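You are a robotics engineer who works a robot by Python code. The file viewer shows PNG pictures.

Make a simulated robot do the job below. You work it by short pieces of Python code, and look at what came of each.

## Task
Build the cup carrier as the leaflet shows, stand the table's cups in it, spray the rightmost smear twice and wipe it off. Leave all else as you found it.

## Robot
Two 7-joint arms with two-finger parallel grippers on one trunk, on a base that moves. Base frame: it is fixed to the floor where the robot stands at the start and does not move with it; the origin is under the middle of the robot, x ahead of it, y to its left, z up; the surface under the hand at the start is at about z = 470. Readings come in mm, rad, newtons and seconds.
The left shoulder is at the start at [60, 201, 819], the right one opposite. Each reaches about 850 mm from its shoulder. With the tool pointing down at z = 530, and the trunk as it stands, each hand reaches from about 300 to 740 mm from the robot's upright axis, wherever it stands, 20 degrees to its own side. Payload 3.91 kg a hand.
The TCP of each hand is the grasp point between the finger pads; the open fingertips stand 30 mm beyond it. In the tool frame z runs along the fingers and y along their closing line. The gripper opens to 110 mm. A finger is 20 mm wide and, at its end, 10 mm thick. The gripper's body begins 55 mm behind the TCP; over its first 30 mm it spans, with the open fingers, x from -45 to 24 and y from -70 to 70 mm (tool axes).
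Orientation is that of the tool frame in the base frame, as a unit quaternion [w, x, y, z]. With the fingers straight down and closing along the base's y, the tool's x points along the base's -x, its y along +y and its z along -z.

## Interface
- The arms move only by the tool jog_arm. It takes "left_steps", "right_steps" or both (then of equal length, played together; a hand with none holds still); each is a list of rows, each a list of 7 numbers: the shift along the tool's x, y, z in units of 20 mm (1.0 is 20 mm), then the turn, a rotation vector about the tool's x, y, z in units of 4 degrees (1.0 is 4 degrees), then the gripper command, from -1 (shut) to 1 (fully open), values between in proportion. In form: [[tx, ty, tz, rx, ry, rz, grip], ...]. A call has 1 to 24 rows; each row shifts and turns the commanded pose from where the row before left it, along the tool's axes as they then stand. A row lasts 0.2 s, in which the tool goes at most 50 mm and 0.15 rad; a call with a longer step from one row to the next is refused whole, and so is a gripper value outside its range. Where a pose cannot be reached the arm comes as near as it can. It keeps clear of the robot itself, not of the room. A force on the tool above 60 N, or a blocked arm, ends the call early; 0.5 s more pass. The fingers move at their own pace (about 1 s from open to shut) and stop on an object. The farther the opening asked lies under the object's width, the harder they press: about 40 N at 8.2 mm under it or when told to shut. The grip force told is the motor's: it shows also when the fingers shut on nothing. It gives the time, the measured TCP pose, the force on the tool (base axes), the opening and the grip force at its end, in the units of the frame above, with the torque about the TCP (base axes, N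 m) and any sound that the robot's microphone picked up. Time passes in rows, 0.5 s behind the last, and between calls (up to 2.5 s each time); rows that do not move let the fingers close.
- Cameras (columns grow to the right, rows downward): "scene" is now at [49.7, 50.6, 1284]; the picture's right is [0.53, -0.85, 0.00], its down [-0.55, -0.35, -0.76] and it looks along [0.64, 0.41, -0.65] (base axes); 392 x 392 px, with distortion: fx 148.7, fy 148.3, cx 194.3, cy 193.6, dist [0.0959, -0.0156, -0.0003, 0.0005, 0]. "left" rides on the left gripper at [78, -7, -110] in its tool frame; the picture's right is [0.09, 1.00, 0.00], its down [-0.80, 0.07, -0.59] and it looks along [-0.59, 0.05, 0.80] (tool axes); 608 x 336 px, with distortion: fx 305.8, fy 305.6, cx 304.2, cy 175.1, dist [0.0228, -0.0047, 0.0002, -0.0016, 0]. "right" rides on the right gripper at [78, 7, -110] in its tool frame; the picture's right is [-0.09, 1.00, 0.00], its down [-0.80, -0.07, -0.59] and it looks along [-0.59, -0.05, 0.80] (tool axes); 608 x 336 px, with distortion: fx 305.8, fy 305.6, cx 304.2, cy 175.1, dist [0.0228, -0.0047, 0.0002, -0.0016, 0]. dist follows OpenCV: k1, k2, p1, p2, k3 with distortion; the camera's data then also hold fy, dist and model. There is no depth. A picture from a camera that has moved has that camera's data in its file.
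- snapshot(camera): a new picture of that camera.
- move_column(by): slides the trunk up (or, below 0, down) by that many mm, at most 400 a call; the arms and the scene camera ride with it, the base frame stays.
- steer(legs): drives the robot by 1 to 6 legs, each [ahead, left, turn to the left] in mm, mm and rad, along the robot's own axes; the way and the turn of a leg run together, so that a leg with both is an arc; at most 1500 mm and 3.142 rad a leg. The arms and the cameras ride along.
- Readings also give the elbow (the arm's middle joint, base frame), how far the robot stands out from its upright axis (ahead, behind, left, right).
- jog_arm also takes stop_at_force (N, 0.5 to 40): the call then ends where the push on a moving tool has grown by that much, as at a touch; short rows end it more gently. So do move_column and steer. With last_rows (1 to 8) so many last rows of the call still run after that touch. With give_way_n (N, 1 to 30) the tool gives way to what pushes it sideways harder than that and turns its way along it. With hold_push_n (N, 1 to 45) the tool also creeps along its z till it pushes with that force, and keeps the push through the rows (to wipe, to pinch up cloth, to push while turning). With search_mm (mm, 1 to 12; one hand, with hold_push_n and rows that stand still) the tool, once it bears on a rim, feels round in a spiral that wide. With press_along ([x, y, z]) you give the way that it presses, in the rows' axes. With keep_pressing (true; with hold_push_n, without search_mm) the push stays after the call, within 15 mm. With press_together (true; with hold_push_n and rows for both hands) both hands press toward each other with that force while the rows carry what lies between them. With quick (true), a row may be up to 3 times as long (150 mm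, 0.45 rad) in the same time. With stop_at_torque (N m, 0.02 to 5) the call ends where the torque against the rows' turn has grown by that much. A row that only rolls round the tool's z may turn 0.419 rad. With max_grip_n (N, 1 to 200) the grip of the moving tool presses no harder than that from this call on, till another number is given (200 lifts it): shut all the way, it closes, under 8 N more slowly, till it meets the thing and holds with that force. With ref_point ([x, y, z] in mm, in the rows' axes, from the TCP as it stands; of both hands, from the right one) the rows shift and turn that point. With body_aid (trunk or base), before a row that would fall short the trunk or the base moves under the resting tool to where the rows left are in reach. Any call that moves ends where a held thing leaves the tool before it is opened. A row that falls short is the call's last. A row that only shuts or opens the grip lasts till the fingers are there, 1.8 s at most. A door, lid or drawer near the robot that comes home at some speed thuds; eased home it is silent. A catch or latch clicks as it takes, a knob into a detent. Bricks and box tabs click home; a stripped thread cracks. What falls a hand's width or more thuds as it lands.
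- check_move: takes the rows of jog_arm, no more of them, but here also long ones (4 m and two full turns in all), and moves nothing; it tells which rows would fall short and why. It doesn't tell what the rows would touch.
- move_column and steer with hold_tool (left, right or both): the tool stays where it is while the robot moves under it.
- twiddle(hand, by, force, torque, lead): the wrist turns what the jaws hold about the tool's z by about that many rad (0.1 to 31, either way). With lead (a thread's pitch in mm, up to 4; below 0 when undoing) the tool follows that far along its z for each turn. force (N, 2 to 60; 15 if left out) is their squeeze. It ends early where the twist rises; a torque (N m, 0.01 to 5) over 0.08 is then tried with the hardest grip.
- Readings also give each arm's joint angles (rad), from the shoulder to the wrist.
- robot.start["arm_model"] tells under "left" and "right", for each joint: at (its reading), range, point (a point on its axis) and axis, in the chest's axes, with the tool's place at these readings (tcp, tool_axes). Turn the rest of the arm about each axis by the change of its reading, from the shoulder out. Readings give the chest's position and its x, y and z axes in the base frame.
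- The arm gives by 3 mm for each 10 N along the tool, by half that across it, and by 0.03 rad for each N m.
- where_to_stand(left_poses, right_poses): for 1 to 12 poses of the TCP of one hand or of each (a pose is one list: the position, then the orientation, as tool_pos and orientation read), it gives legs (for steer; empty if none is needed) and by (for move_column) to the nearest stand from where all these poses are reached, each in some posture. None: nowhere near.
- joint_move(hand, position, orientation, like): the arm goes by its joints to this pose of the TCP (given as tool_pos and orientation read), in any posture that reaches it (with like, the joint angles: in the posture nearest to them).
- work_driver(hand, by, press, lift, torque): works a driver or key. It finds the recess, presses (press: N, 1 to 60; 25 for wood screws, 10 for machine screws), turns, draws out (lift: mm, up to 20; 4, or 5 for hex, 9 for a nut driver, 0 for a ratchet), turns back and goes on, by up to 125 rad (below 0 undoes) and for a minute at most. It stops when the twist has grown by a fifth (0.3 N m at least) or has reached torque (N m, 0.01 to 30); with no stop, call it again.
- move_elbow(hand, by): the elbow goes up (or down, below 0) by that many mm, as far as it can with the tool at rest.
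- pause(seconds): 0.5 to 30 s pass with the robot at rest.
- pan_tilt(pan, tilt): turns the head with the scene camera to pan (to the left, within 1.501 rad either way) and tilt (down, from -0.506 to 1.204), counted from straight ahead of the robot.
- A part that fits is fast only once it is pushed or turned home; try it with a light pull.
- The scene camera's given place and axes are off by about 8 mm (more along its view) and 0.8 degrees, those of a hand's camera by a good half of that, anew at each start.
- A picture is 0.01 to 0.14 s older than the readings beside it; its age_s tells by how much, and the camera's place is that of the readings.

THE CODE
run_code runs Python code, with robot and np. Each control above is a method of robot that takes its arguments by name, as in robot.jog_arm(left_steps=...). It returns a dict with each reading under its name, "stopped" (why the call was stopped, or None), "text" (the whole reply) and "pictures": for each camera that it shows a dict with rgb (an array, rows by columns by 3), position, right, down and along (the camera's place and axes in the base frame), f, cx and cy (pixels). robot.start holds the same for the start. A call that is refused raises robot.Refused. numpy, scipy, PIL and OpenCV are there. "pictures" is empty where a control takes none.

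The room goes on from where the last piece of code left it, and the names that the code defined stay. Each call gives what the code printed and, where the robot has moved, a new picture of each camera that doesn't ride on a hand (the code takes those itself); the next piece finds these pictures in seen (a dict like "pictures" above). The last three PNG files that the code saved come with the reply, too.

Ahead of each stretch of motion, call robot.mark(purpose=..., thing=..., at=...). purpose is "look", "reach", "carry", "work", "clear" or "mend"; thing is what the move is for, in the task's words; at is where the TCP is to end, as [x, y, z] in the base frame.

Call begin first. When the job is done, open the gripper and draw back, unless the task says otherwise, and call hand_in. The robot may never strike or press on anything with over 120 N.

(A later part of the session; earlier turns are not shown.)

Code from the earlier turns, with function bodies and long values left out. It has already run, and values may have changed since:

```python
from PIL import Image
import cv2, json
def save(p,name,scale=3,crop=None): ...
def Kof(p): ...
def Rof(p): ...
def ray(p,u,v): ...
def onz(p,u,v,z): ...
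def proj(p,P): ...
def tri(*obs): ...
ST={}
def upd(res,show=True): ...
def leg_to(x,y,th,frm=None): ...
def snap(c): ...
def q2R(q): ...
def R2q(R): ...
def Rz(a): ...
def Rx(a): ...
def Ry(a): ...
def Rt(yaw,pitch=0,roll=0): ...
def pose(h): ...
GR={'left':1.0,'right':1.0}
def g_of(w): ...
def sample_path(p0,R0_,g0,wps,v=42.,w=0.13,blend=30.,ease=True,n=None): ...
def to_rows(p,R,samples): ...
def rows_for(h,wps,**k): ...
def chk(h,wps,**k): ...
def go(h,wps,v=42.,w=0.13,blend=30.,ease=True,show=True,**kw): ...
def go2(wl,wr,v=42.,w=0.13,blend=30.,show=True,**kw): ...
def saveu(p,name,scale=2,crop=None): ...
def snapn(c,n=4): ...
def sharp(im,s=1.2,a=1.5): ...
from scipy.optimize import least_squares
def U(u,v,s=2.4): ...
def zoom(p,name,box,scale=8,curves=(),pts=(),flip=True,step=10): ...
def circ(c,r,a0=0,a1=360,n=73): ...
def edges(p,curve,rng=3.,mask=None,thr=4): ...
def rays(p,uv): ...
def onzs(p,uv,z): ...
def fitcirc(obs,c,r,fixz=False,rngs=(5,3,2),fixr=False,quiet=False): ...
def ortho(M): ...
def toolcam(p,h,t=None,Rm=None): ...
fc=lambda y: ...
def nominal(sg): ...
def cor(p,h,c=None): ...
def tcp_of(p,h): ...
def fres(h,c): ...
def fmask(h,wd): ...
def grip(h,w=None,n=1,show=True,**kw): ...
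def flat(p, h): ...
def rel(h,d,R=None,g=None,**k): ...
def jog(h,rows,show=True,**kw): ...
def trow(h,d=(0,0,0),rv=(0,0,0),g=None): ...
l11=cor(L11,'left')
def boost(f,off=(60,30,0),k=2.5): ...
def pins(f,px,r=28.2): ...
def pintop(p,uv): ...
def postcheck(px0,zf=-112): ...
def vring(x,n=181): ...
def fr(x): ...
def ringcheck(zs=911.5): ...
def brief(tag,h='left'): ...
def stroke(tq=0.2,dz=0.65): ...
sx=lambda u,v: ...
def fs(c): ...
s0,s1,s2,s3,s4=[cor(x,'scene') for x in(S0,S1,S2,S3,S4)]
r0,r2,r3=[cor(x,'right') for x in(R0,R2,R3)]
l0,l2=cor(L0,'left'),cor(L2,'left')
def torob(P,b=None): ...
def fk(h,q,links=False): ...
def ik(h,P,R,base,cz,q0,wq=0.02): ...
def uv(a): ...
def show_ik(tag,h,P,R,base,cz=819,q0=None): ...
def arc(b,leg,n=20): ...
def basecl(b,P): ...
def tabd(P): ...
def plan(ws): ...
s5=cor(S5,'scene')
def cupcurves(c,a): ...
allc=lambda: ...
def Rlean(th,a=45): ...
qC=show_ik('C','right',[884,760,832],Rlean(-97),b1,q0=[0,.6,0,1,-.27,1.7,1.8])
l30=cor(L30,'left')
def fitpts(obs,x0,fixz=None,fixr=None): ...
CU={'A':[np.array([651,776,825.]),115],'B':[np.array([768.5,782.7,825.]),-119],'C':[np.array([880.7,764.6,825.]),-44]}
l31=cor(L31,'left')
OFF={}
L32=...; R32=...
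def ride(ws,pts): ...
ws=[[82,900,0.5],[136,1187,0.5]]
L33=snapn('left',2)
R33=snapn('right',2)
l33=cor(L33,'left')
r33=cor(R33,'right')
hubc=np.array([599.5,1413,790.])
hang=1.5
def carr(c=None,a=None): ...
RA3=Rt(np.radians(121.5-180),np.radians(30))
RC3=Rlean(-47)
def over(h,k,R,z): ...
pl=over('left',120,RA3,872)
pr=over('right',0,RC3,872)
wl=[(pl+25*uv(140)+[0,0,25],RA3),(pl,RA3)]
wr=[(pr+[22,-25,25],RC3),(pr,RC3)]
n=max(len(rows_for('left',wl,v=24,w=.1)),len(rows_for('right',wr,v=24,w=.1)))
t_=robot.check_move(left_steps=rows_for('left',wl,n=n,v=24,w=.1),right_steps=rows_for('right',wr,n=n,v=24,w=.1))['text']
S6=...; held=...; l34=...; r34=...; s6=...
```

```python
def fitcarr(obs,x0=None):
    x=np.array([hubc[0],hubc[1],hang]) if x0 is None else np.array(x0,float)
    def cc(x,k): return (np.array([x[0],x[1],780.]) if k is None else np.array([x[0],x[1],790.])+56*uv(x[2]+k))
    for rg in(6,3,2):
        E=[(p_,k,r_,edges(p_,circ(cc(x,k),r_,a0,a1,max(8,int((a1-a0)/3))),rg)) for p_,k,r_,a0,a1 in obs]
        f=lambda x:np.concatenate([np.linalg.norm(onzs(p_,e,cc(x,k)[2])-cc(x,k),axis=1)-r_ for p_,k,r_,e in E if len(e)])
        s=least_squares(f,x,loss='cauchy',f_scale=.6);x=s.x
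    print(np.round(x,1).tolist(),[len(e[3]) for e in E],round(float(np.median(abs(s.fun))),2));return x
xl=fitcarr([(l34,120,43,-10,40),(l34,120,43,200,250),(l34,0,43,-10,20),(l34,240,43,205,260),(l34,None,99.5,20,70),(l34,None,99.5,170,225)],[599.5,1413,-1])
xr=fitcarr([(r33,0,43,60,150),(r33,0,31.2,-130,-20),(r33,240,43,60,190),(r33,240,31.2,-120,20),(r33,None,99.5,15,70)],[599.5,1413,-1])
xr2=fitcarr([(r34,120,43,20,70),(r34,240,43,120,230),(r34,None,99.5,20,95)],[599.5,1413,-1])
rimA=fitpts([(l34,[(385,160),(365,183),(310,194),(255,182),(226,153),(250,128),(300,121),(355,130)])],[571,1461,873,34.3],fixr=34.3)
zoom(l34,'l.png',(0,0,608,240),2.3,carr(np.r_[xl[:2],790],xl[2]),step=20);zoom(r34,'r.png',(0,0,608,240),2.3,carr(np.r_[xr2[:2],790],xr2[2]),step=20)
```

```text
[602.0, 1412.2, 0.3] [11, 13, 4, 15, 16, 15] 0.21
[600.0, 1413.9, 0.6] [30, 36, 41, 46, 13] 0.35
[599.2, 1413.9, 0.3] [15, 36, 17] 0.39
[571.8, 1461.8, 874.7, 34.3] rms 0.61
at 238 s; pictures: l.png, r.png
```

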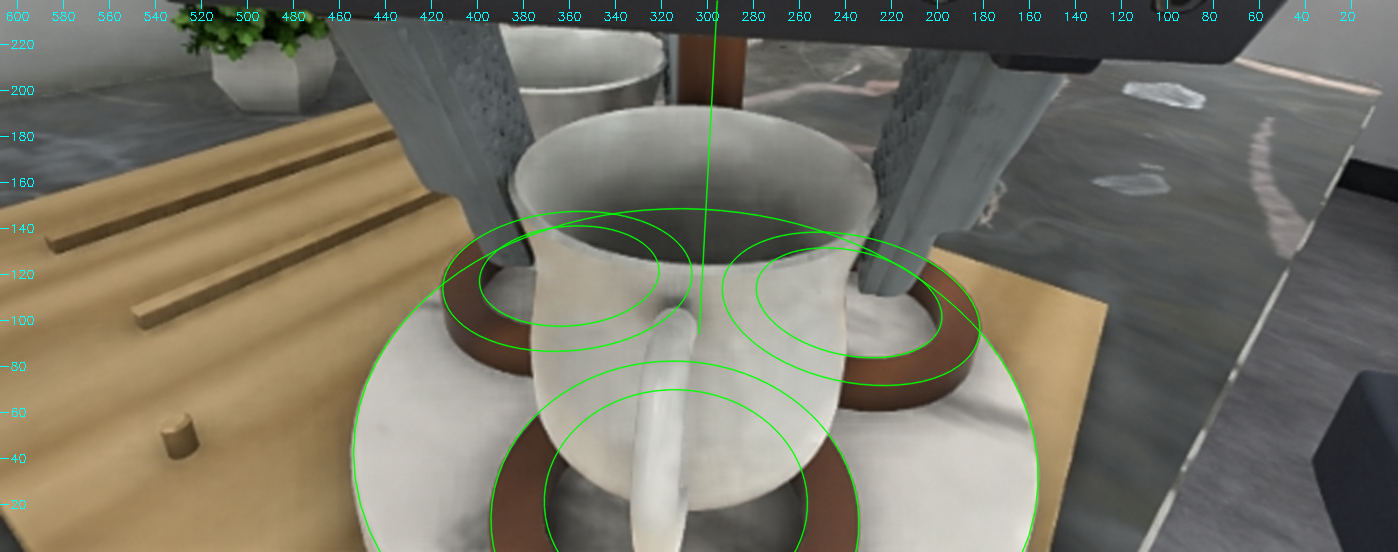

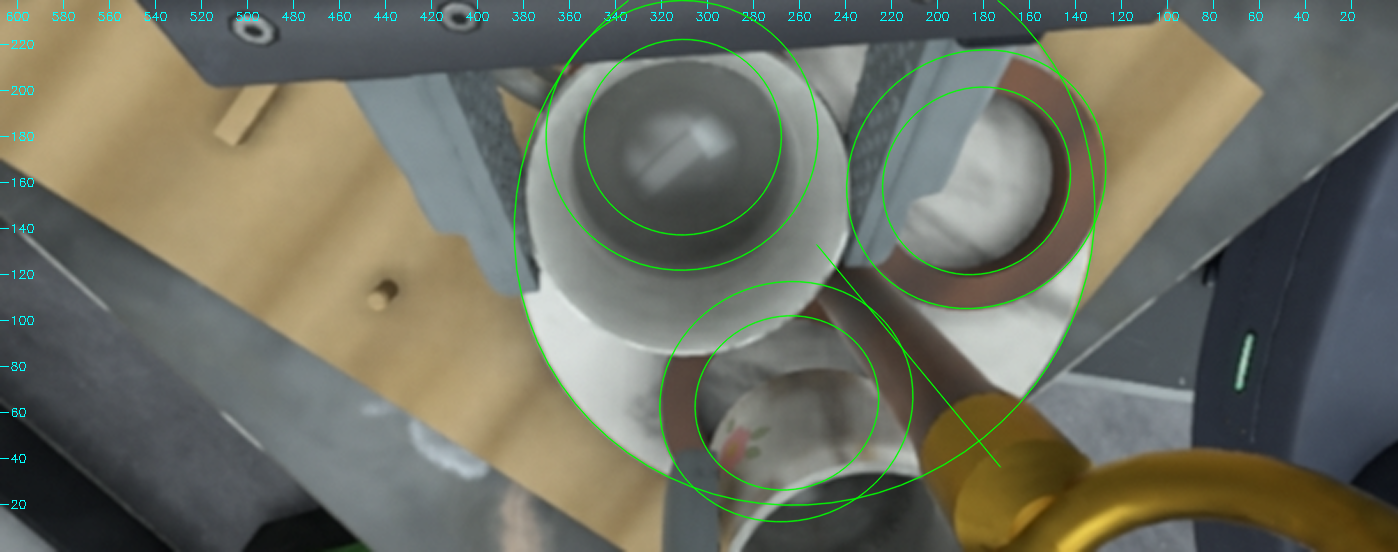

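```python
hubc=np.array([600.,1413.4,790.]);hang=0.4
ra=[trow('left',[1.9,-1.1,-5])]+[trow('left',[0,0,-4.3])]*3+[trow('left',[0,0,-1.6])]*8
rb=[trow('right',[-0.5,-1.0,-3])]+[trow('right',[0,0,-4])]*3+[trow('right',[0,0,-1.6])]*8
res=upd(robot.jog_arm(left_steps=[list(map(float,r_)) for r_ in ra],right_steps=[list(map(float,r_)) for r_ in rb],stop_at_force=3.5))
for h in('left','right'): print(h,pose(h)[0]+pose(h)[1]@OFF[h])
```

```text
stopped: stopped in row 12 (right hand): the force on the tool changed by as much as was asked; the commanded pose now lies on the row's line, as far along as the tool got
  left [571.6, 1463.6, 850.4] [0.224, 0.472, 0.843, -0.126] F [-0.2, 0.3, -0.6] T [-0.01, 0.02, 0.0] w 68.2 18.2
  right [660.1, 1408.0, 851.6] [-0.351, 0.368, 0.847, 0.152] F [0.3, -0.9, -1.1] T [0.0, -0.02, -0.04] w 67.6 19.4
  base [144.4, 1178.8, 0.502] chest [146.7, 1178.9, 817.7] t 241.1
  > left joints allow a turn about the tool's z of: [2.443, -4.712]
  > right joints allow a turn about the tool's z of: [1.745, -5.061]
  > stopped in row 12 (right hand): the force on the tool changed by as much as was asked; the commanded pose now lies on the row's line, as far along as the tool got
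left [ 574.  1460.9  845. ]
right [ 654.4 1412.4  846.9]
at 241 s; pictures: scene
```

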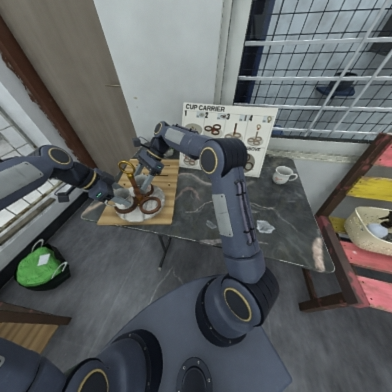

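```python
robot.mark(purpose="clear",thing="cups",at=list(map(float,pose('right')[0]-60*RC3[:,2])))
g=g_of(81);upd(robot.jog_arm(left_steps=[[0,0,0,0,0,0,g]],right_steps=[[0,0,0,0,0,0,g]]),False);GR.update(left=g,right=g)
print(ST['left_gripper_width'],ST['right_gripper_width'])
RB=Rt(np.radians(-119+180),np.radians(30));gB=CU['B'][0]-[0,0,0.5]-6*RB[:,2]
pl=pose('left')[0]-65*RA3[:,2];pr=pose('right')[0]-65*RC3[:,2]
wl=[(pl,RA3),([470,1480,990],Rt(np.radians(-35),np.radians(10))),([400,1400,1050],Rt(np.radians(-10)))]
wr=[(pr,RC3),([715,1290,950],RC3),([742,748,935],RB,g_of(94)),(gB-65*RB[:,2],RB,g_of(94))]
n=max(len(rows_for('left',wl)),len(rows_for('right',wr)));m=min(n,24);t_=robot.check_move(left_steps=rows_for('left',wl,n=m),right_steps=rows_for('right',wr,n=m))['text'];print(n,t_)
```

```text
80.9 81.7
23 every row is in reach
at 242 s; pictures: scene
```

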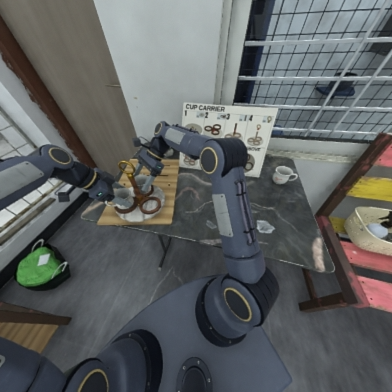

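```python
robot.mark(purpose="reach",thing="third cup",at=list(map(float,gB)))
go2(wl,wr,blend=20)
L35=snapn('left',2);R35=snapn('right',3);l35=cor(L35,'left');r35=cor(R35,'right')
zoom(l35,'l.png',(160,60,450,240),4,step=20);zoom(r35,'r.png',(60,0,548,240),2.8,cupcurves(*CU['B']),step=20)
```

```text
stopped: None
  left [397.4, 1399.3, 1047.1] [0.002, 0.089, 0.996, 0.002] F [0.6, -0.8, -0.4] T [-0.02, 0.01, -0.02] w 80.9 0.0
  right [753.0, 751.9, 886.3] [0.224, -0.491, 0.832, 0.132] F [0.6, -1.0, 0.4] T [0.01, 0.0, -0.06] w 94.7 0.1
  base [144.4, 1178.8, 0.502] chest [144.5, 1177.5, 820.2] t 247.5
  > left joints allow a turn about the tool's z of: [3.316, -2.967]
  > right joints allow a turn about the tool's z of: [4.887, -1.222]
at 248 s; pictures: scene, l.png, r.png
```

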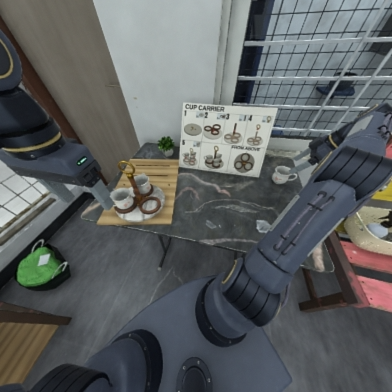

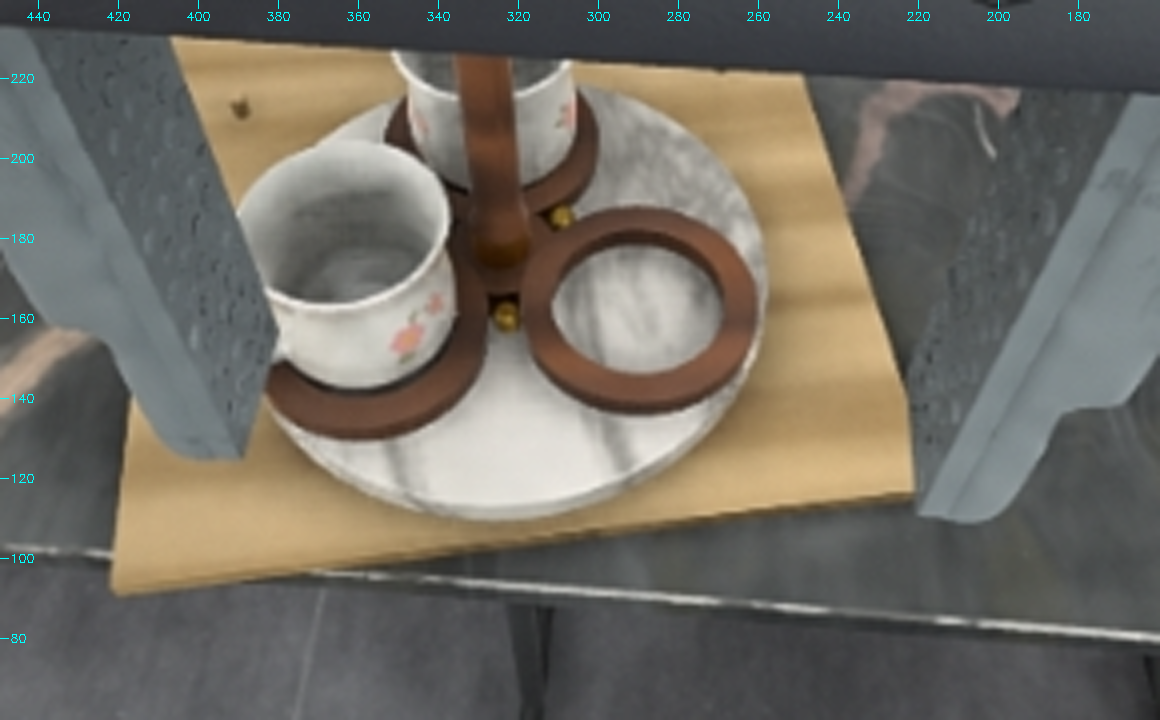

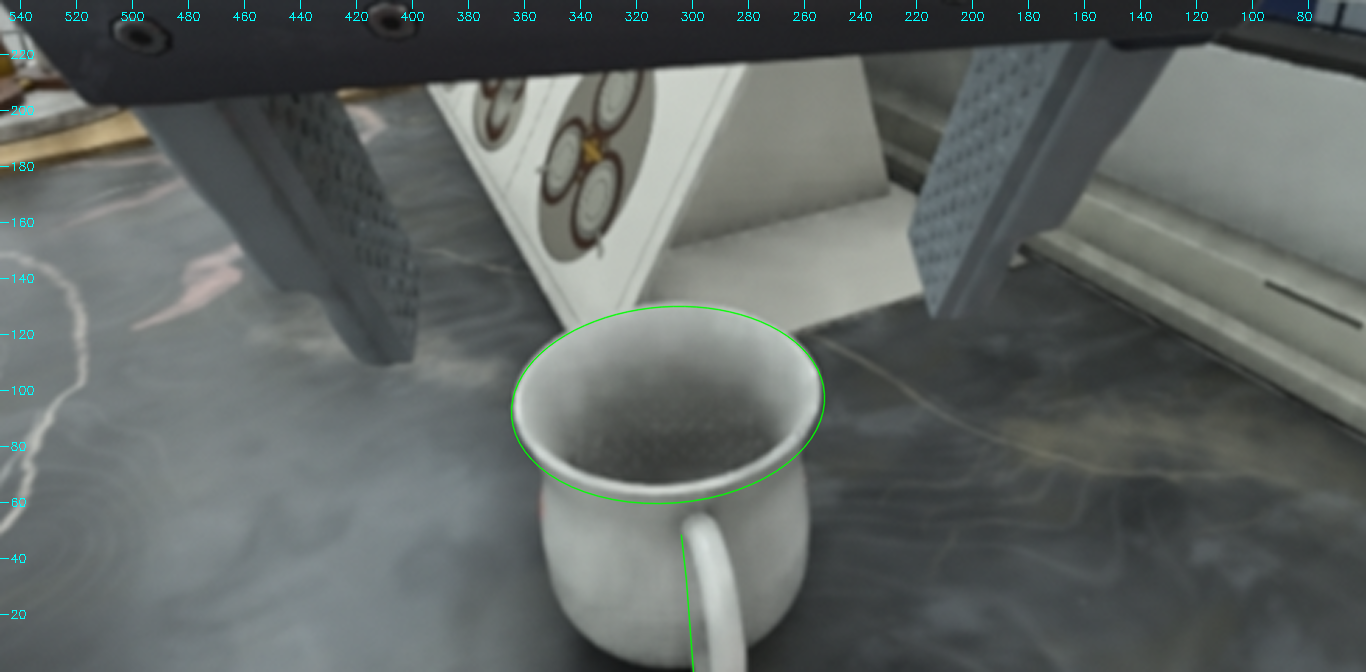

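```python
CU['B']=[np.array([769.2,783.8,825.5]),-113]
RB=Rt(np.radians(-115+180),np.radians(30));gB=CU['B'][0]-[0,0,1.5]-6*RB[:,2]
go('right',[(gB-25*RB[:,2],RB,g_of(90)),(gB,RB,g_of(84))],v=18,show=False)
grip('right',n=2,max_grip_n=22,show=False);brief('gripped','right')
R36=snapn('right',2);t_,R_=tcp_of(R36,'right');OFF['right']=R_.T@(CU['B'][0]-t_);OFF['right'][1]=0;print(OFF['right'])
RB3=Rt(np.radians(-121+180),np.radians(30));pr=over('right',240,RB3,874)
wr=[(gB+[-10,5,70],RB),(pr+45*uv(-100)+[0,0,32],RB3),(pr,RB3)]
t_=chk('right',wr,v=36)['text']
if 60<ST['right_gripper_width']<72 and 'every row' in t_:
    robot.mark(purpose="carry",thing="third cup",at=list(map(float,pr-[0,0,27])))
    go('right',wr,v=36)
    L37=snapn('left',2);R37=snapn('right',2);l37=cor(L37,'left');r37=cor(R37,'right');print(hubc+56*uv(hang+240));hd=held(R37,'right')
    zoom(l37,'l.png',(160,60,450,240),4,carr()+hd,step=20);zoom(r37,'r.png',(0,0,608,240),2.3,carr()+hd,step=20)
```

```text
gripped [765.8, 781.8, 830.0] yaw 64.7 F [-0.5, -0.3, 0.2] T [0.02, -0.02, -0.01] w 68.2 20.2 None []
[-0.6  0.   5.9]
21 every row is in reach
stopped: None
  left [397.9, 1400.6, 1047.2] [0.003, 0.089, 0.996, 0.002] F [0.2, 0.4, -0.6] T [0.0, 0.04, 0.02] w 80.9 0.1
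  right [568.2, 1359.4, 878.2] [0.227, -0.475, 0.84, 0.128] F [-0.2, 0.5, -0.3] T [-0.02, -0.04, 0.01] w 68.2 18.9
  base [144.4, 1178.8, 0.502] chest [145.9, 1178.9, 819.4] t 256.5
  > right joints allow a turn about the tool's z of: [2.793, -3.665]
[ 572.3 1364.7  790. ]
right rim [ 570.9 1363.7  874. ] by reading [ 570.  1362.4  873.4]
at 257 s; pictures: scene, l.png, r.png
```

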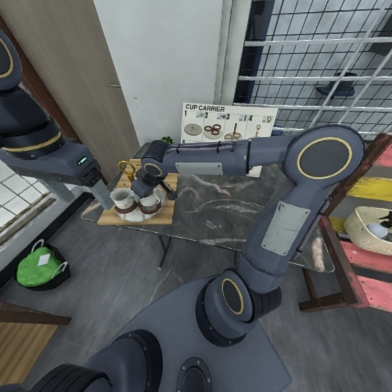

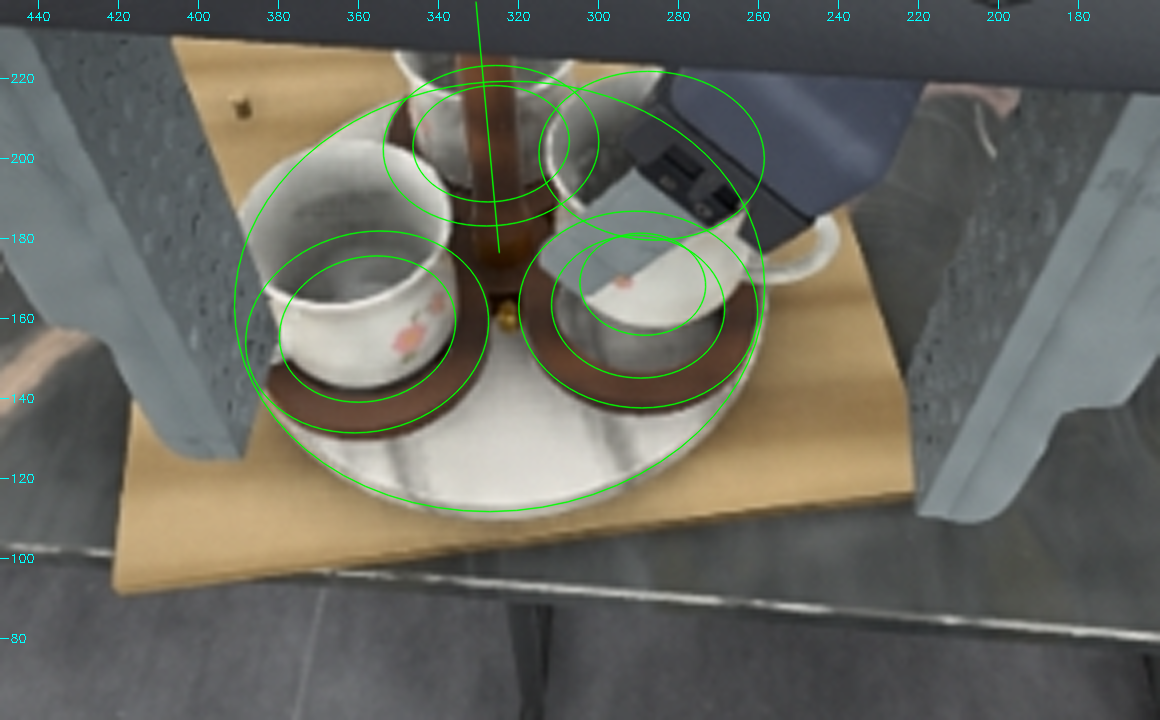

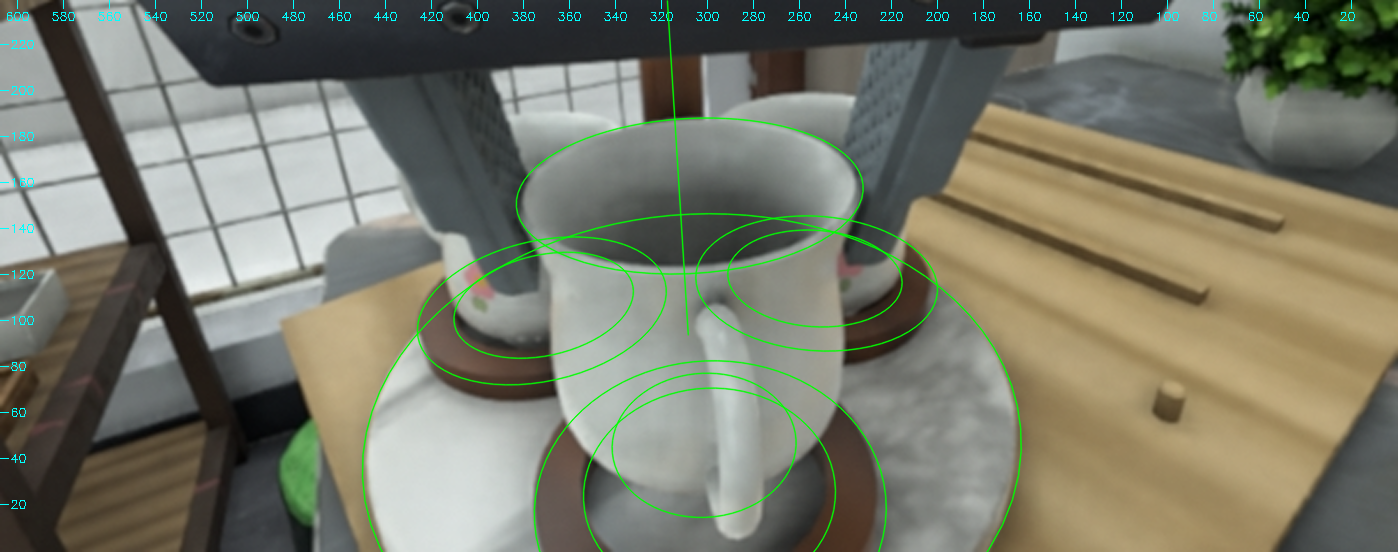

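```python
jog('right',[trow('right',[0.8,1.8,-5])]+[trow('right',[0,0,-4.5])]*4+[trow('right',[0,0,-1.6])]*7,stop_at_force=3.5)
rz=(pose('right')[0]+pose('right')[1]@OFF['right']);print(rz)
if 843<rz[2]<850:
    robot.mark(purpose="clear",thing="third cup",at=list(map(float,pose('right')[0]-70*RB3[:,2])))
    grip('right',81,show=False)
L38=snapn('left',2);R38=snapn('right',2);saveu(L38,'l.png',2);saveu(R38,'r.png',2)
ims=[zoom(r0,None,(425,65,535,165),6),zoom(s1,None,(320,258,386,318),10,flip=False)]
Image.fromarray(np.hstack(ims)).save('a.png')
```

```text
stopped: stopped in row 9 (right hand): the force on the tool changed by as much as was asked; the commanded pose now lies on the row's line, as far along as the tool got
  left [398.0, 1400.6, 1047.1] [0.002, 0.089, 0.996, 0.002] F [0.0, 1.0, -0.4] T [0.01, 0.03, -0.08] w 80.9 0.1
  right [572.1, 1362.4, 852.3] [0.227, -0.475, 0.84, 0.128] F [0.3, -0.4, -1.3] T [0.0, -0.02, -0.02] w 68.2 20.1
  base [144.4, 1178.8, 0.502] chest [145.9, 1178.9, 819.4] t 258.9
  > right joints allow a turn about the tool's z of: [2.793, -3.665]
  > stopped in row 9 (right hand): the force on the tool changed by as much as was asked; the commanded pose now lies on the row's line, as far along as the tool got
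[ 573.9 1365.4  847.5]
at 260 s; pictures: scene, l.png, r.png, a.png
```

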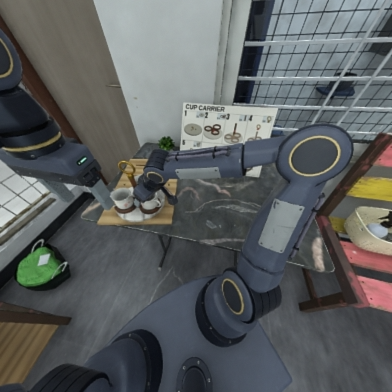

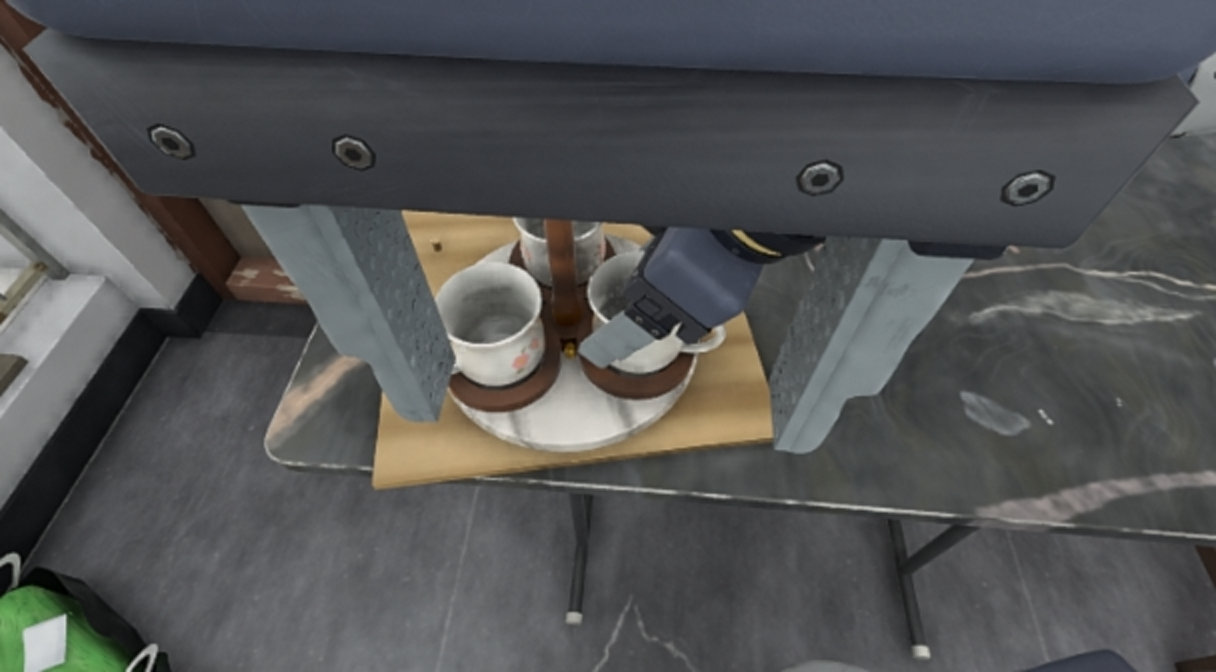

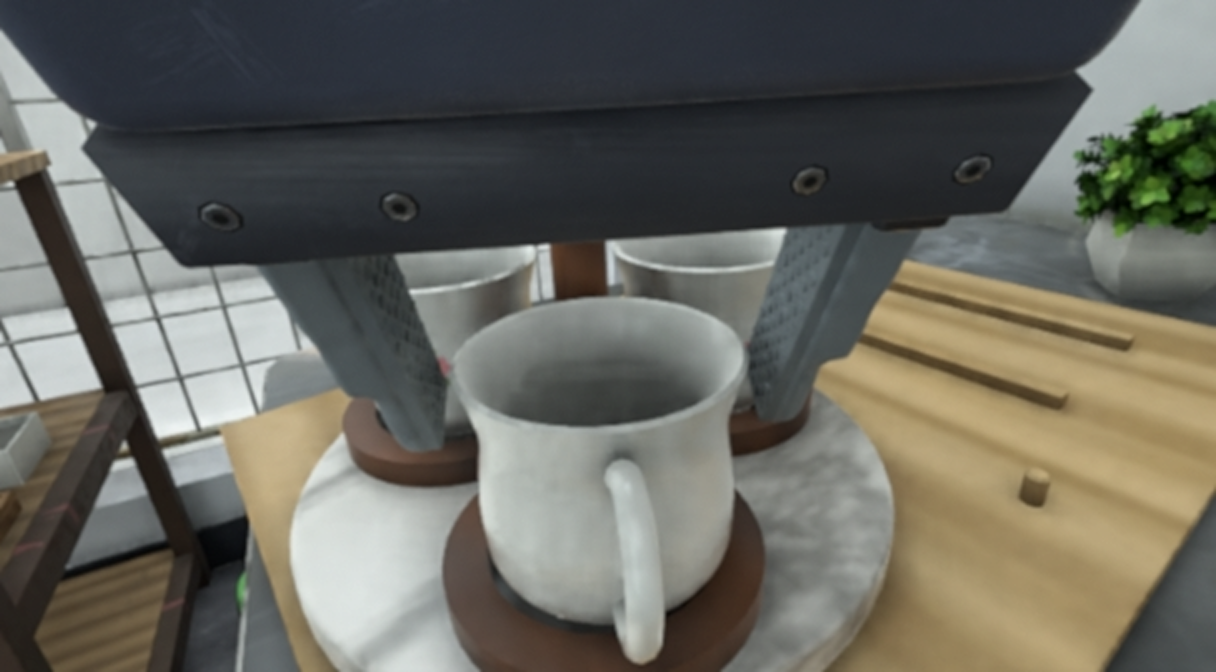

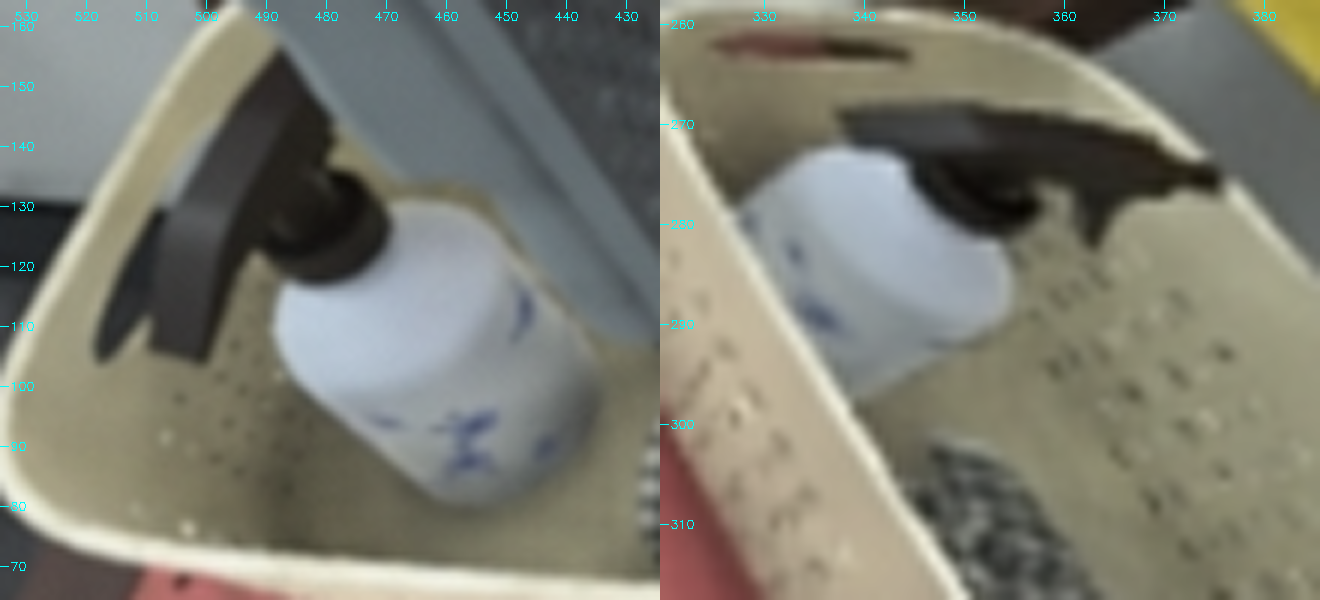

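```python
ims=[zoom(s0,None,(195,195,235,235),15,flip=False,step=5),zoom(s5,None,(285,217,325,257),15,flip=False,step=5)]
Image.fromarray(np.hstack(ims)).save('a.png')
l32=cor(L32,'left')
ims=[zoom(l30,None,(185,100,260,180),7,step=10),zoom(l31,None,(125,110,200,190),7,step=10),zoom(l32,None,(140,120,190,190),8,step=10)]
Image.fromarray(np.hstack(ims)).save('b.png')
print('tail',tri((r0,504.5,104.5),(s1,338,270),(s0,205.3,212)))
print('nozzle',tri((s1,375.5,275.3),(s0,217.7,203.2),(s5,309,223)))
print('collar',tri((r0,479,125.5),(s1,350.5,276),(s0,211,211.5)))
for z in(600,620,640):print(z,'rim',onzs(r0,[(376,66),(528,76),(500,160),(356,160)],z),onzs(s0,[(196,213),(209,201),(248,222),(234,239)],z))
```

```text
tail (array([596.4, 309.5, 639.9]), [1.3, 0.6, 1.6])
nozzle (array([690.4, 274. , 658.3]), [2.7, 1.8, 1.0])
collar (array([643.1, 292.4, 616. ]), [0.4, 1.6, 1.5])
600 rim [[528.9 112.9 600. ]
 [568.7 357.  600. ]
 [732.2 359.8 600. ]
 [706.1  83.1 600. ]] [[594.2 372.3 600. ]
 [735.9 354.2 600. ]
 [693.9  78.4 600. ]
 [542.1 107.3 600. ]]
620 rim [[522.3 108.8 620. ]
 [560.5 343.  620. ]
 [717.4 345.7 620. ]
 [692.4  80.2 620. ]] [[578.3 362.7 620. ]
 [715.9 345.2 620. ]
 [675.2  77.4 620. ]
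 [527.8 105.4 620. ]]
640 rim [[515.8 104.7 640. ]
 [552.3 329.  640. ]
 [702.7 331.6 640. ]
 [678.7  77.3 640. ]] [[562.5 353.2 640. ]
 [696.  336.2 640. ]
 [656.5  76.4 640. ]
 [513.5 103.6 640. ]]
at 260 s; pictures: a.png, b.png
```

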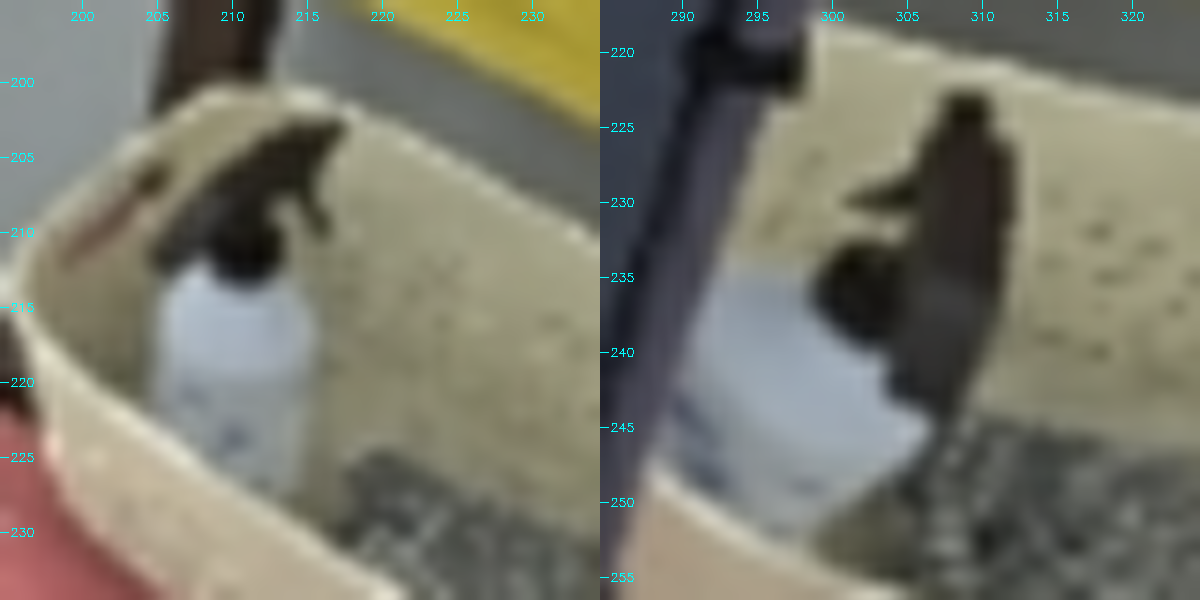

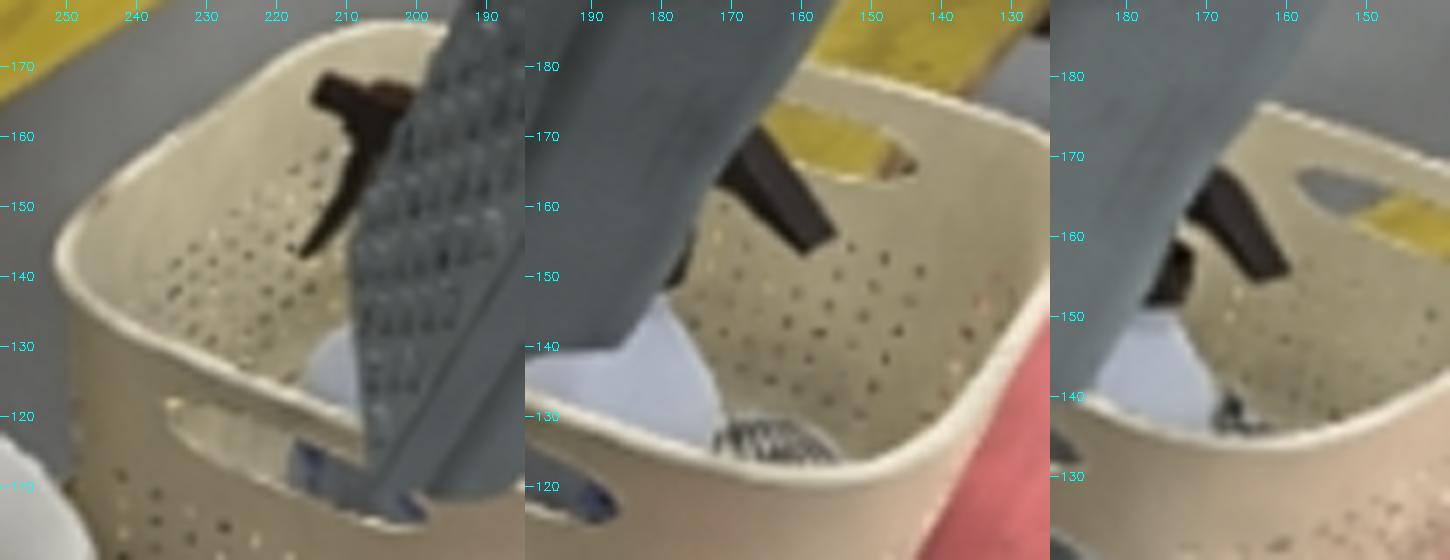

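```python
r32=cor(R32,'right');ZT=758.5
print('smear',onz(r32,361,289.,ZT),onz(r32,607-361,335-289.,ZT),onz(r2,31,46,ZT),onz(s5,160.3,227.6,ZT),tri((r32,607-361,335-289.),(r2,31,46),(l34,101,198)))
print('rim corner',tri((l30,251,144),(s0,209,200.7),(s1,360,263)),tri((r0,356,160),(s0,248.5,222),(s5,356,232)))
print('trigger tip',tri((l30,216.5,143),(s0,216.5,210.5),(s1,363,282.3),(s5,301,230.2)),'nozzle',tri((l30,214.3,166.5),(s1,375.5,275.3),(s5,309,223)))
print('cloth',tri((r0,398,94),(s0,226,232),(s1,362,323),(s5,318,254)))
SM=np.array([510,920,ZT])
def bframe(az,tilt):
    t=np.radians(tilt);en=np.cos(t)*uv(az)-[0,0,np.sin(t)];eu=np.sin(t)*uv(az)+[0,0,np.cos(t)];return np.c_[en,np.cross(eu,en),eu]
Rg=Rt(0,np.radians(25))
for P3 in([60,700,0.5],[40,720,0.4]):
  plan([P3])
  q=show_ik('bottle','right',[638,294,675],bframe(-21,0)@Rg,P3,q0=[1,.3,0,1.3,-.3,1.2,0])
  show_ik('cloth','right',[610,165,505],Rt(np.radians(-10)),P3,q0=q)
  show_ik('wipe','right',[510,920,800],Rt(np.radians(20)),P3,q0=[-.3,.5,0,1.2,-.3,1.4,0])
  for az in(20,40):
    F=bframe(az,52);noz=SM-150*F[:,0];ax=noz-50*F[:,0];print('az',az,'nozzle',noz,'bottom',ax-188*F[:,2])
    show_ik(' hold','right',ax+15*F[:,2],F@Rg,P3,q0=[-.3,.5,0,1.2,-.3,1.4,0])
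    for sg in(1,-1):
        Rl_=np.c_[sg*F[:,2],np.cross(-F[:,1],sg*F[:,2]),-F[:,1]]
        show_ik(' trig%d'%sg,'left',ax+15*F[:,0]-42*F[:,2]+10*F[:,1],Rl_,P3,q0=[.5,.3,-.5,2,-.5,1.2,0])
```

```text
smear [787.3 818.7 758.5] [505.4 916.4 758.5] [509.4 915.9 758.5] [509.4 911.7 758.5] (array([508.7, 916.6, 761.2]), [1.7, 1.4, 0.7])
rim corner (array([739.9, 345.4, 610.5]), [10.1, 11.4, 6.2]) (array([688.9,  76.8, 622.1]), [3.4, 10.4, 8.6])
trigger tip (array([687.1, 274.5, 596.2]), [2.7, 1.8, 2.2, 3.7]) nozzle (array([691.2, 274.3, 658.5]), [0.5, 2.0, 1.7])
cloth (array([626.3, 176.6, 506.9]), [7.2, 3.6, 9.9, 7.1])
[-304.0, -379.42, -0.0] feet 42 bench 70 shoulders-table 117 neck 289
bottle [1.05, 0.34, 0.03, 1.75, -0.28, 0.33, 0.02] err 0.0 0.0 sh [208.9 551.1 819.1] el [ 353.9  401.1 1085. ] wr [557.1 325.1 860.8]
cloth [1.32, 0.94, 0.11, 1.02, -0.25, 0.86, -0.46] err 0.0 0.0 sh [208.9 551.1 819.1] el [420.3 305.1 914.3] wr [610.  165.1 710. ]
wipe [-0.55, 0.72, -0.11, 1.33, -0.25, 1.27, 0.71] err 0.0 0.0 sh [208.8 551.  819.1] el [ 364.5  660.3 1098.5] wr [ 510.  920. 1005.]
az 20 nozzle [423.2 888.4 876.7] bottom [255.1 827.2 800.4]
 hold [-0.57, 0.62, -0.01, 1.16, 0.04, 1.89, 0.8] err 0.0 0.0 sh [208.8 551.  819.1] el [ 351.5  635.7 1113.6] wr [ 492.8  913.7 1108. ]
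 trig1 [0.05, 0.43, 0.1, 2.07, 1.24, 1.34, 1.63] err 0.0 0.0 sh [ 15.7 904.6 819.4] el [  84.8 1070.  1105.9] wr [ 298.3 1071.7  878.5]
 trig-1 [0.28, 0.45, 0.37, 2.07, 1.17, 1.24, -1.47] err 0.0 0.0 sh [ 15.7 904.5 819.4] el [  71.7 1097.3 1091.3] wr [ 298.3 1071.8  878.5]
az 40 nozzle [439.3 860.6 876.7] bottom [302.2 745.6 800.4]
 hold [-0.72, 0.62, -0.28, 1.17, -0.0, 1.98, 0.32] err 0.0 0.0 sh [208.8 551.  819.1] el [ 326.2  646.8 1121.3] wr [ 495.9  908.2 1108. ]
 trig1 [-0.06, 0.36, 0.19, 2.31, 1.79, 1.0, 1.32] err 0.0 0.0 sh [ 15.7 904.6 819.4] el [  70.3 1050.7 1119.2] wr [259.2 990.2 878.5]
 trig-1 [-0.18, 0.35, 0.06, 2.31, 1.8, 1.05, -1.81] err 0.0 0.0 sh [ 15.7 904.6 819.4] el [  73.5 1037.8 1124.6] wr [259.2 990.2 878.5]
[-294.06, -367.58, -0.1] feet 47 bench 84 shoulders-table 117 neck 289
bottle [0.91, 0.43, 0.02, 1.61, -0.36, 0.41, 0.1] err 0.0 0.0 sh [173.3 557.  819.1] el [ 335.8  397.  1068.6] wr [557.1 325.1 860.8]
cloth [1.18, 1.05, 0.12, 0.82, -0.3, 0.98, -0.43] err 0.0 0.0 sh [173.3 557.  819.1] el [397.6 312.7 884.4] wr [610.  165.1 710. ]
wipe [-0.56, 0.78, -0.08, 1.24, -0.26, 1.3, 0.64] err 0.0 0.0 sh [173.2 556.9 819.1] el [ 344.6  668.8 1088.1] wr [ 510.  920. 1005.]
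az 20 nozzle [423.2 888.4 876.7] bottom [255.1 827.2 800.4]
 hold [-0.59, 0.69, 0.01, 1.07, 0.02, 1.94, 0.73] err 0.0 0.0 sh [173.2 556.9 819.1] el [ 329.5  648.  1104.6] wr [ 492.8  913.7 1108. ]
 trig1 [0.07, 0.39, 0.08, 2.11, 1.3, 1.3, 1.6] err 0.0 0.0 sh [ 16.3 928.  819.4] el [  89.4 1084.8 1109.8] wr [ 298.3 1071.7  878.5]
 trig-1 [0.25, 0.4, 0.29, 2.11, 1.25, 1.23, -1.52] err 0.0 0.0 sh [ 16.3 927.9 819.4] el [  81.6 1103.9 1100.5] wr [ 298.3 1071.8  878.5]
az 40 nozzle [439.3 860.6 876.7] bottom [302.2 745.6 800.4]
 hold [-0.77, 0.68, -0.35, 1.11, -0.0, 1.98, 0.21] err 3.5 1.5 sh [173.2 556.9 819.1] el [ 295.2  661.4 1116.5] wr [ 491.9  903.4 1107.2]
 trig1 [-0.06, 0.34, 0.17, 2.33, 1.89, 0.98, 1.26] err 0.0 0.0 sh [ 16.3 928.  819.4] el [  78.9 1065.6 1121.7] wr [259.2 990.2 878.5]
 trig-1 [-0.23, 0.33, -0.02, 2.33, 1.9, 1.04, -1.86] err 0.0 0.0 sh [ 16.3 928.  819.4] el [  81.8 1048.5 1128.3] wr [259.2 990.2 878.5]
at 260 s; pictures: none, as the robot has not moved
```

```python
go('right',[(pose('right')[0]-70*RB3[:,2],RB3),([600,1000,960],Rt(np.radians(10),np.radians(20)),g_of(70))],blend=20,show=False)
L39=snapn('left',3);S7=snapn('scene',4);R39=snapn('right',4)
a=zoom(L39,None,(215,95,425,235),4,step=20);b=zoom(S7,None,(105,155,175,225),8,flip=False);Image.fromarray(np.hstack([a,b])).save('a.png');saveu(R39,'r.png',2)
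robot.mark(purpose="reach",thing="spray bottle",at=[638.,294.,675.])
upd(robot.steer(legs=plan([[60,700,0.5]])))
upd(robot.pan_tilt(pan=-0.55,tilt=0.85),False) if False else None
S8=snapn('scene',4);s8=cor(S8,'scene');L40=snapn('left',4);saveu(L40,'l.png',2)
```

```text
[-304.0, -379.42, -0.0] feet 42 bench 70 shoulders-table 117 neck 289
stopped: None
  left [323.6, 921.3, 1048.5] [0.002, 0.092, 0.996, 0.001] F [0.3, 1.2, -0.4] T [-0.01, 0.04, 0.01] w 80.9 0.1
  right [522.4, 523.3, 960.6] [0.174, -0.083, 0.981, 0.014] F [0.0, 0.7, 0.1] T [-0.04, 0.03, -0.01] w 69.0 0.0
  base [70.1, 702.9, 0.487] chest [68.2, 702.4, 817.6] t 265.9
at 266 s; pictures: scene, a.png, r.png, l.png
```

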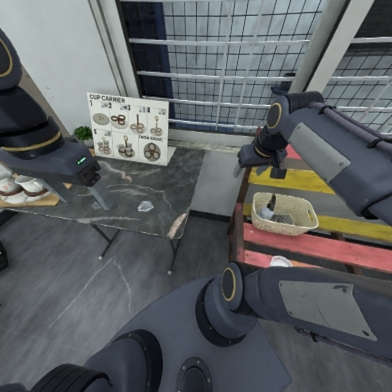

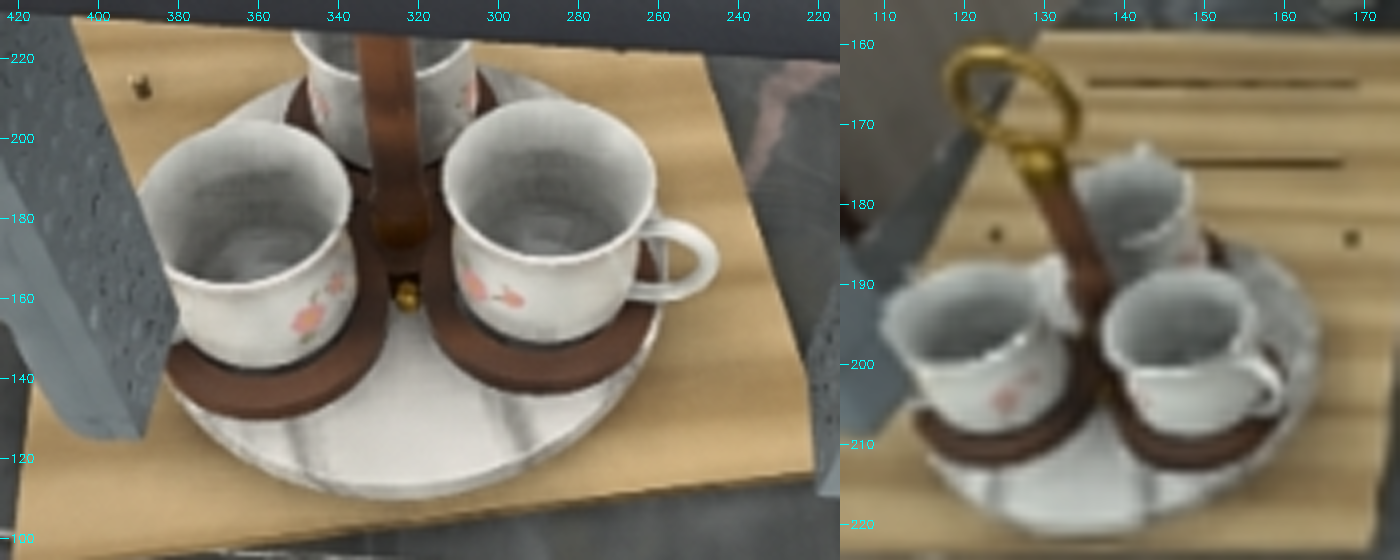

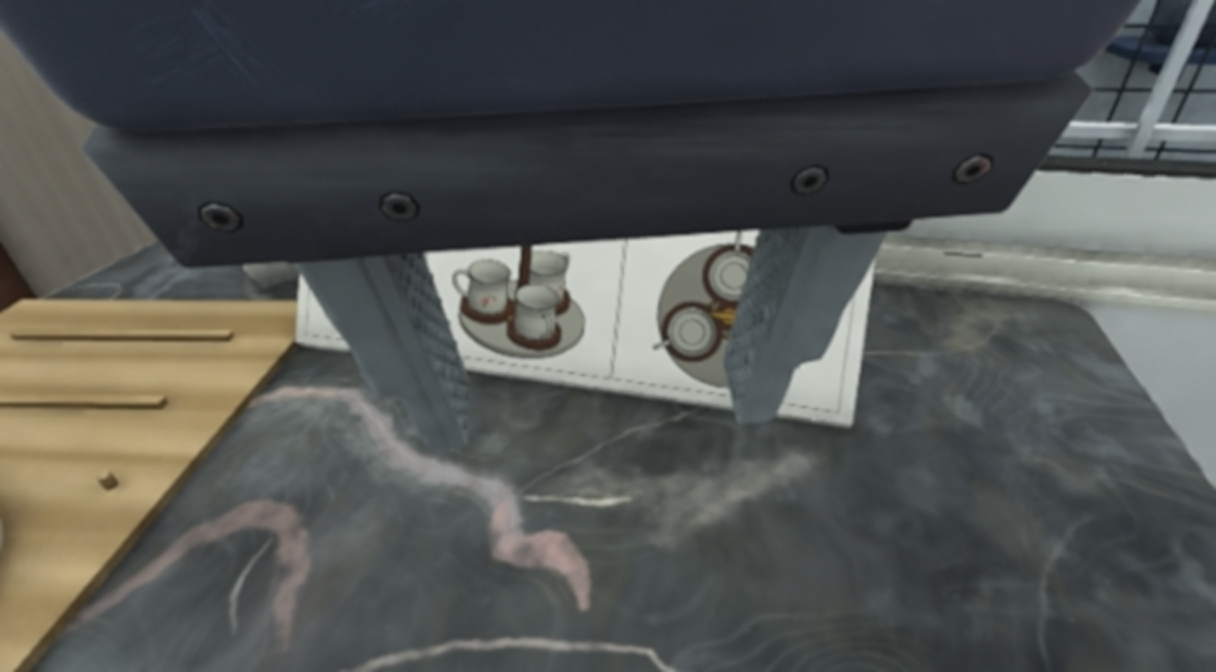

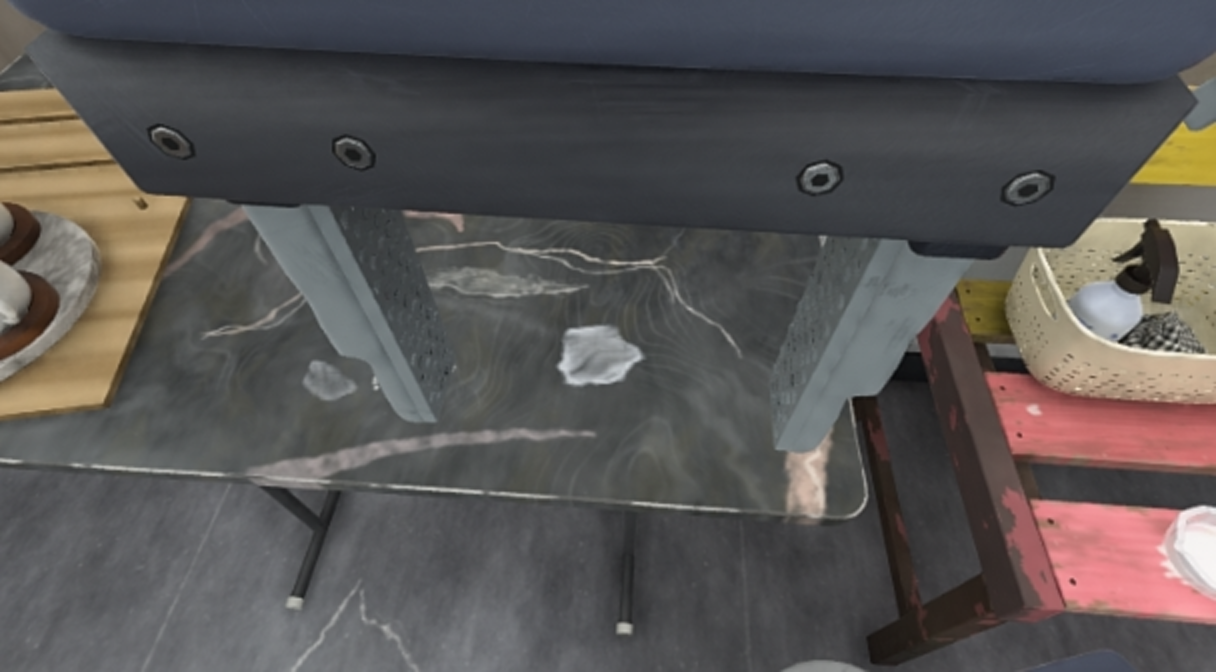

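```python
def topview(p,c,half,res=0.25,rot=-0.166):
    n=int(2*half/res);g=(np.arange(n)-n/2+.5)*res;X,Y=np.meshgrid(-g,-g,indexing='ij')
    P=np.c_[X.ravel(),Y.ravel(),0*X.ravel()]@Rz(rot).T+np.array(c,float);q=proj(p,P).reshape(n,n,2).astype(np.float32)
    return cv2.remap(p['rgb'],q[...,0],q[...,1],cv2.INTER_CUBIC)
l40=cor(L40,'left');l39=cor(L39,'left')
m2=onz(l40,607-164,335-190,759);m3=onz(l11,350,30,759);w_=onz(l0,205.5,118,466);print(m2,m3,w_,tri((l0,205.5,118),(s0,189.5,259),(s5,317,319),(s1,278,299)))
row1=[topview(l40,[508,916,759],70,.35),topview(l39,m2,70,.35),topview(l11,m3,70,.35)]
row2=[topview(l0,w_,100,.5),topview(l30,w_,100,.5),topview(l40,w_,100,.5)]
Image.fromarray(np.vstack([np.hstack(row1),np.hstack(row2)])).save('a.png')
R40=snapn('right',3);r40=cor(R40,'right');saveu(R40,'r.png',2)
```

```text
[ 508.2 1113.8  759. ] [ 646.1 1562.5  759. ] [389.2 275.9 466. ] (array([373.3, 279.1, 491.3]), [5.4, 0.7, 7.9, 7.0])
at 266 s; pictures: a.png, r.png
```

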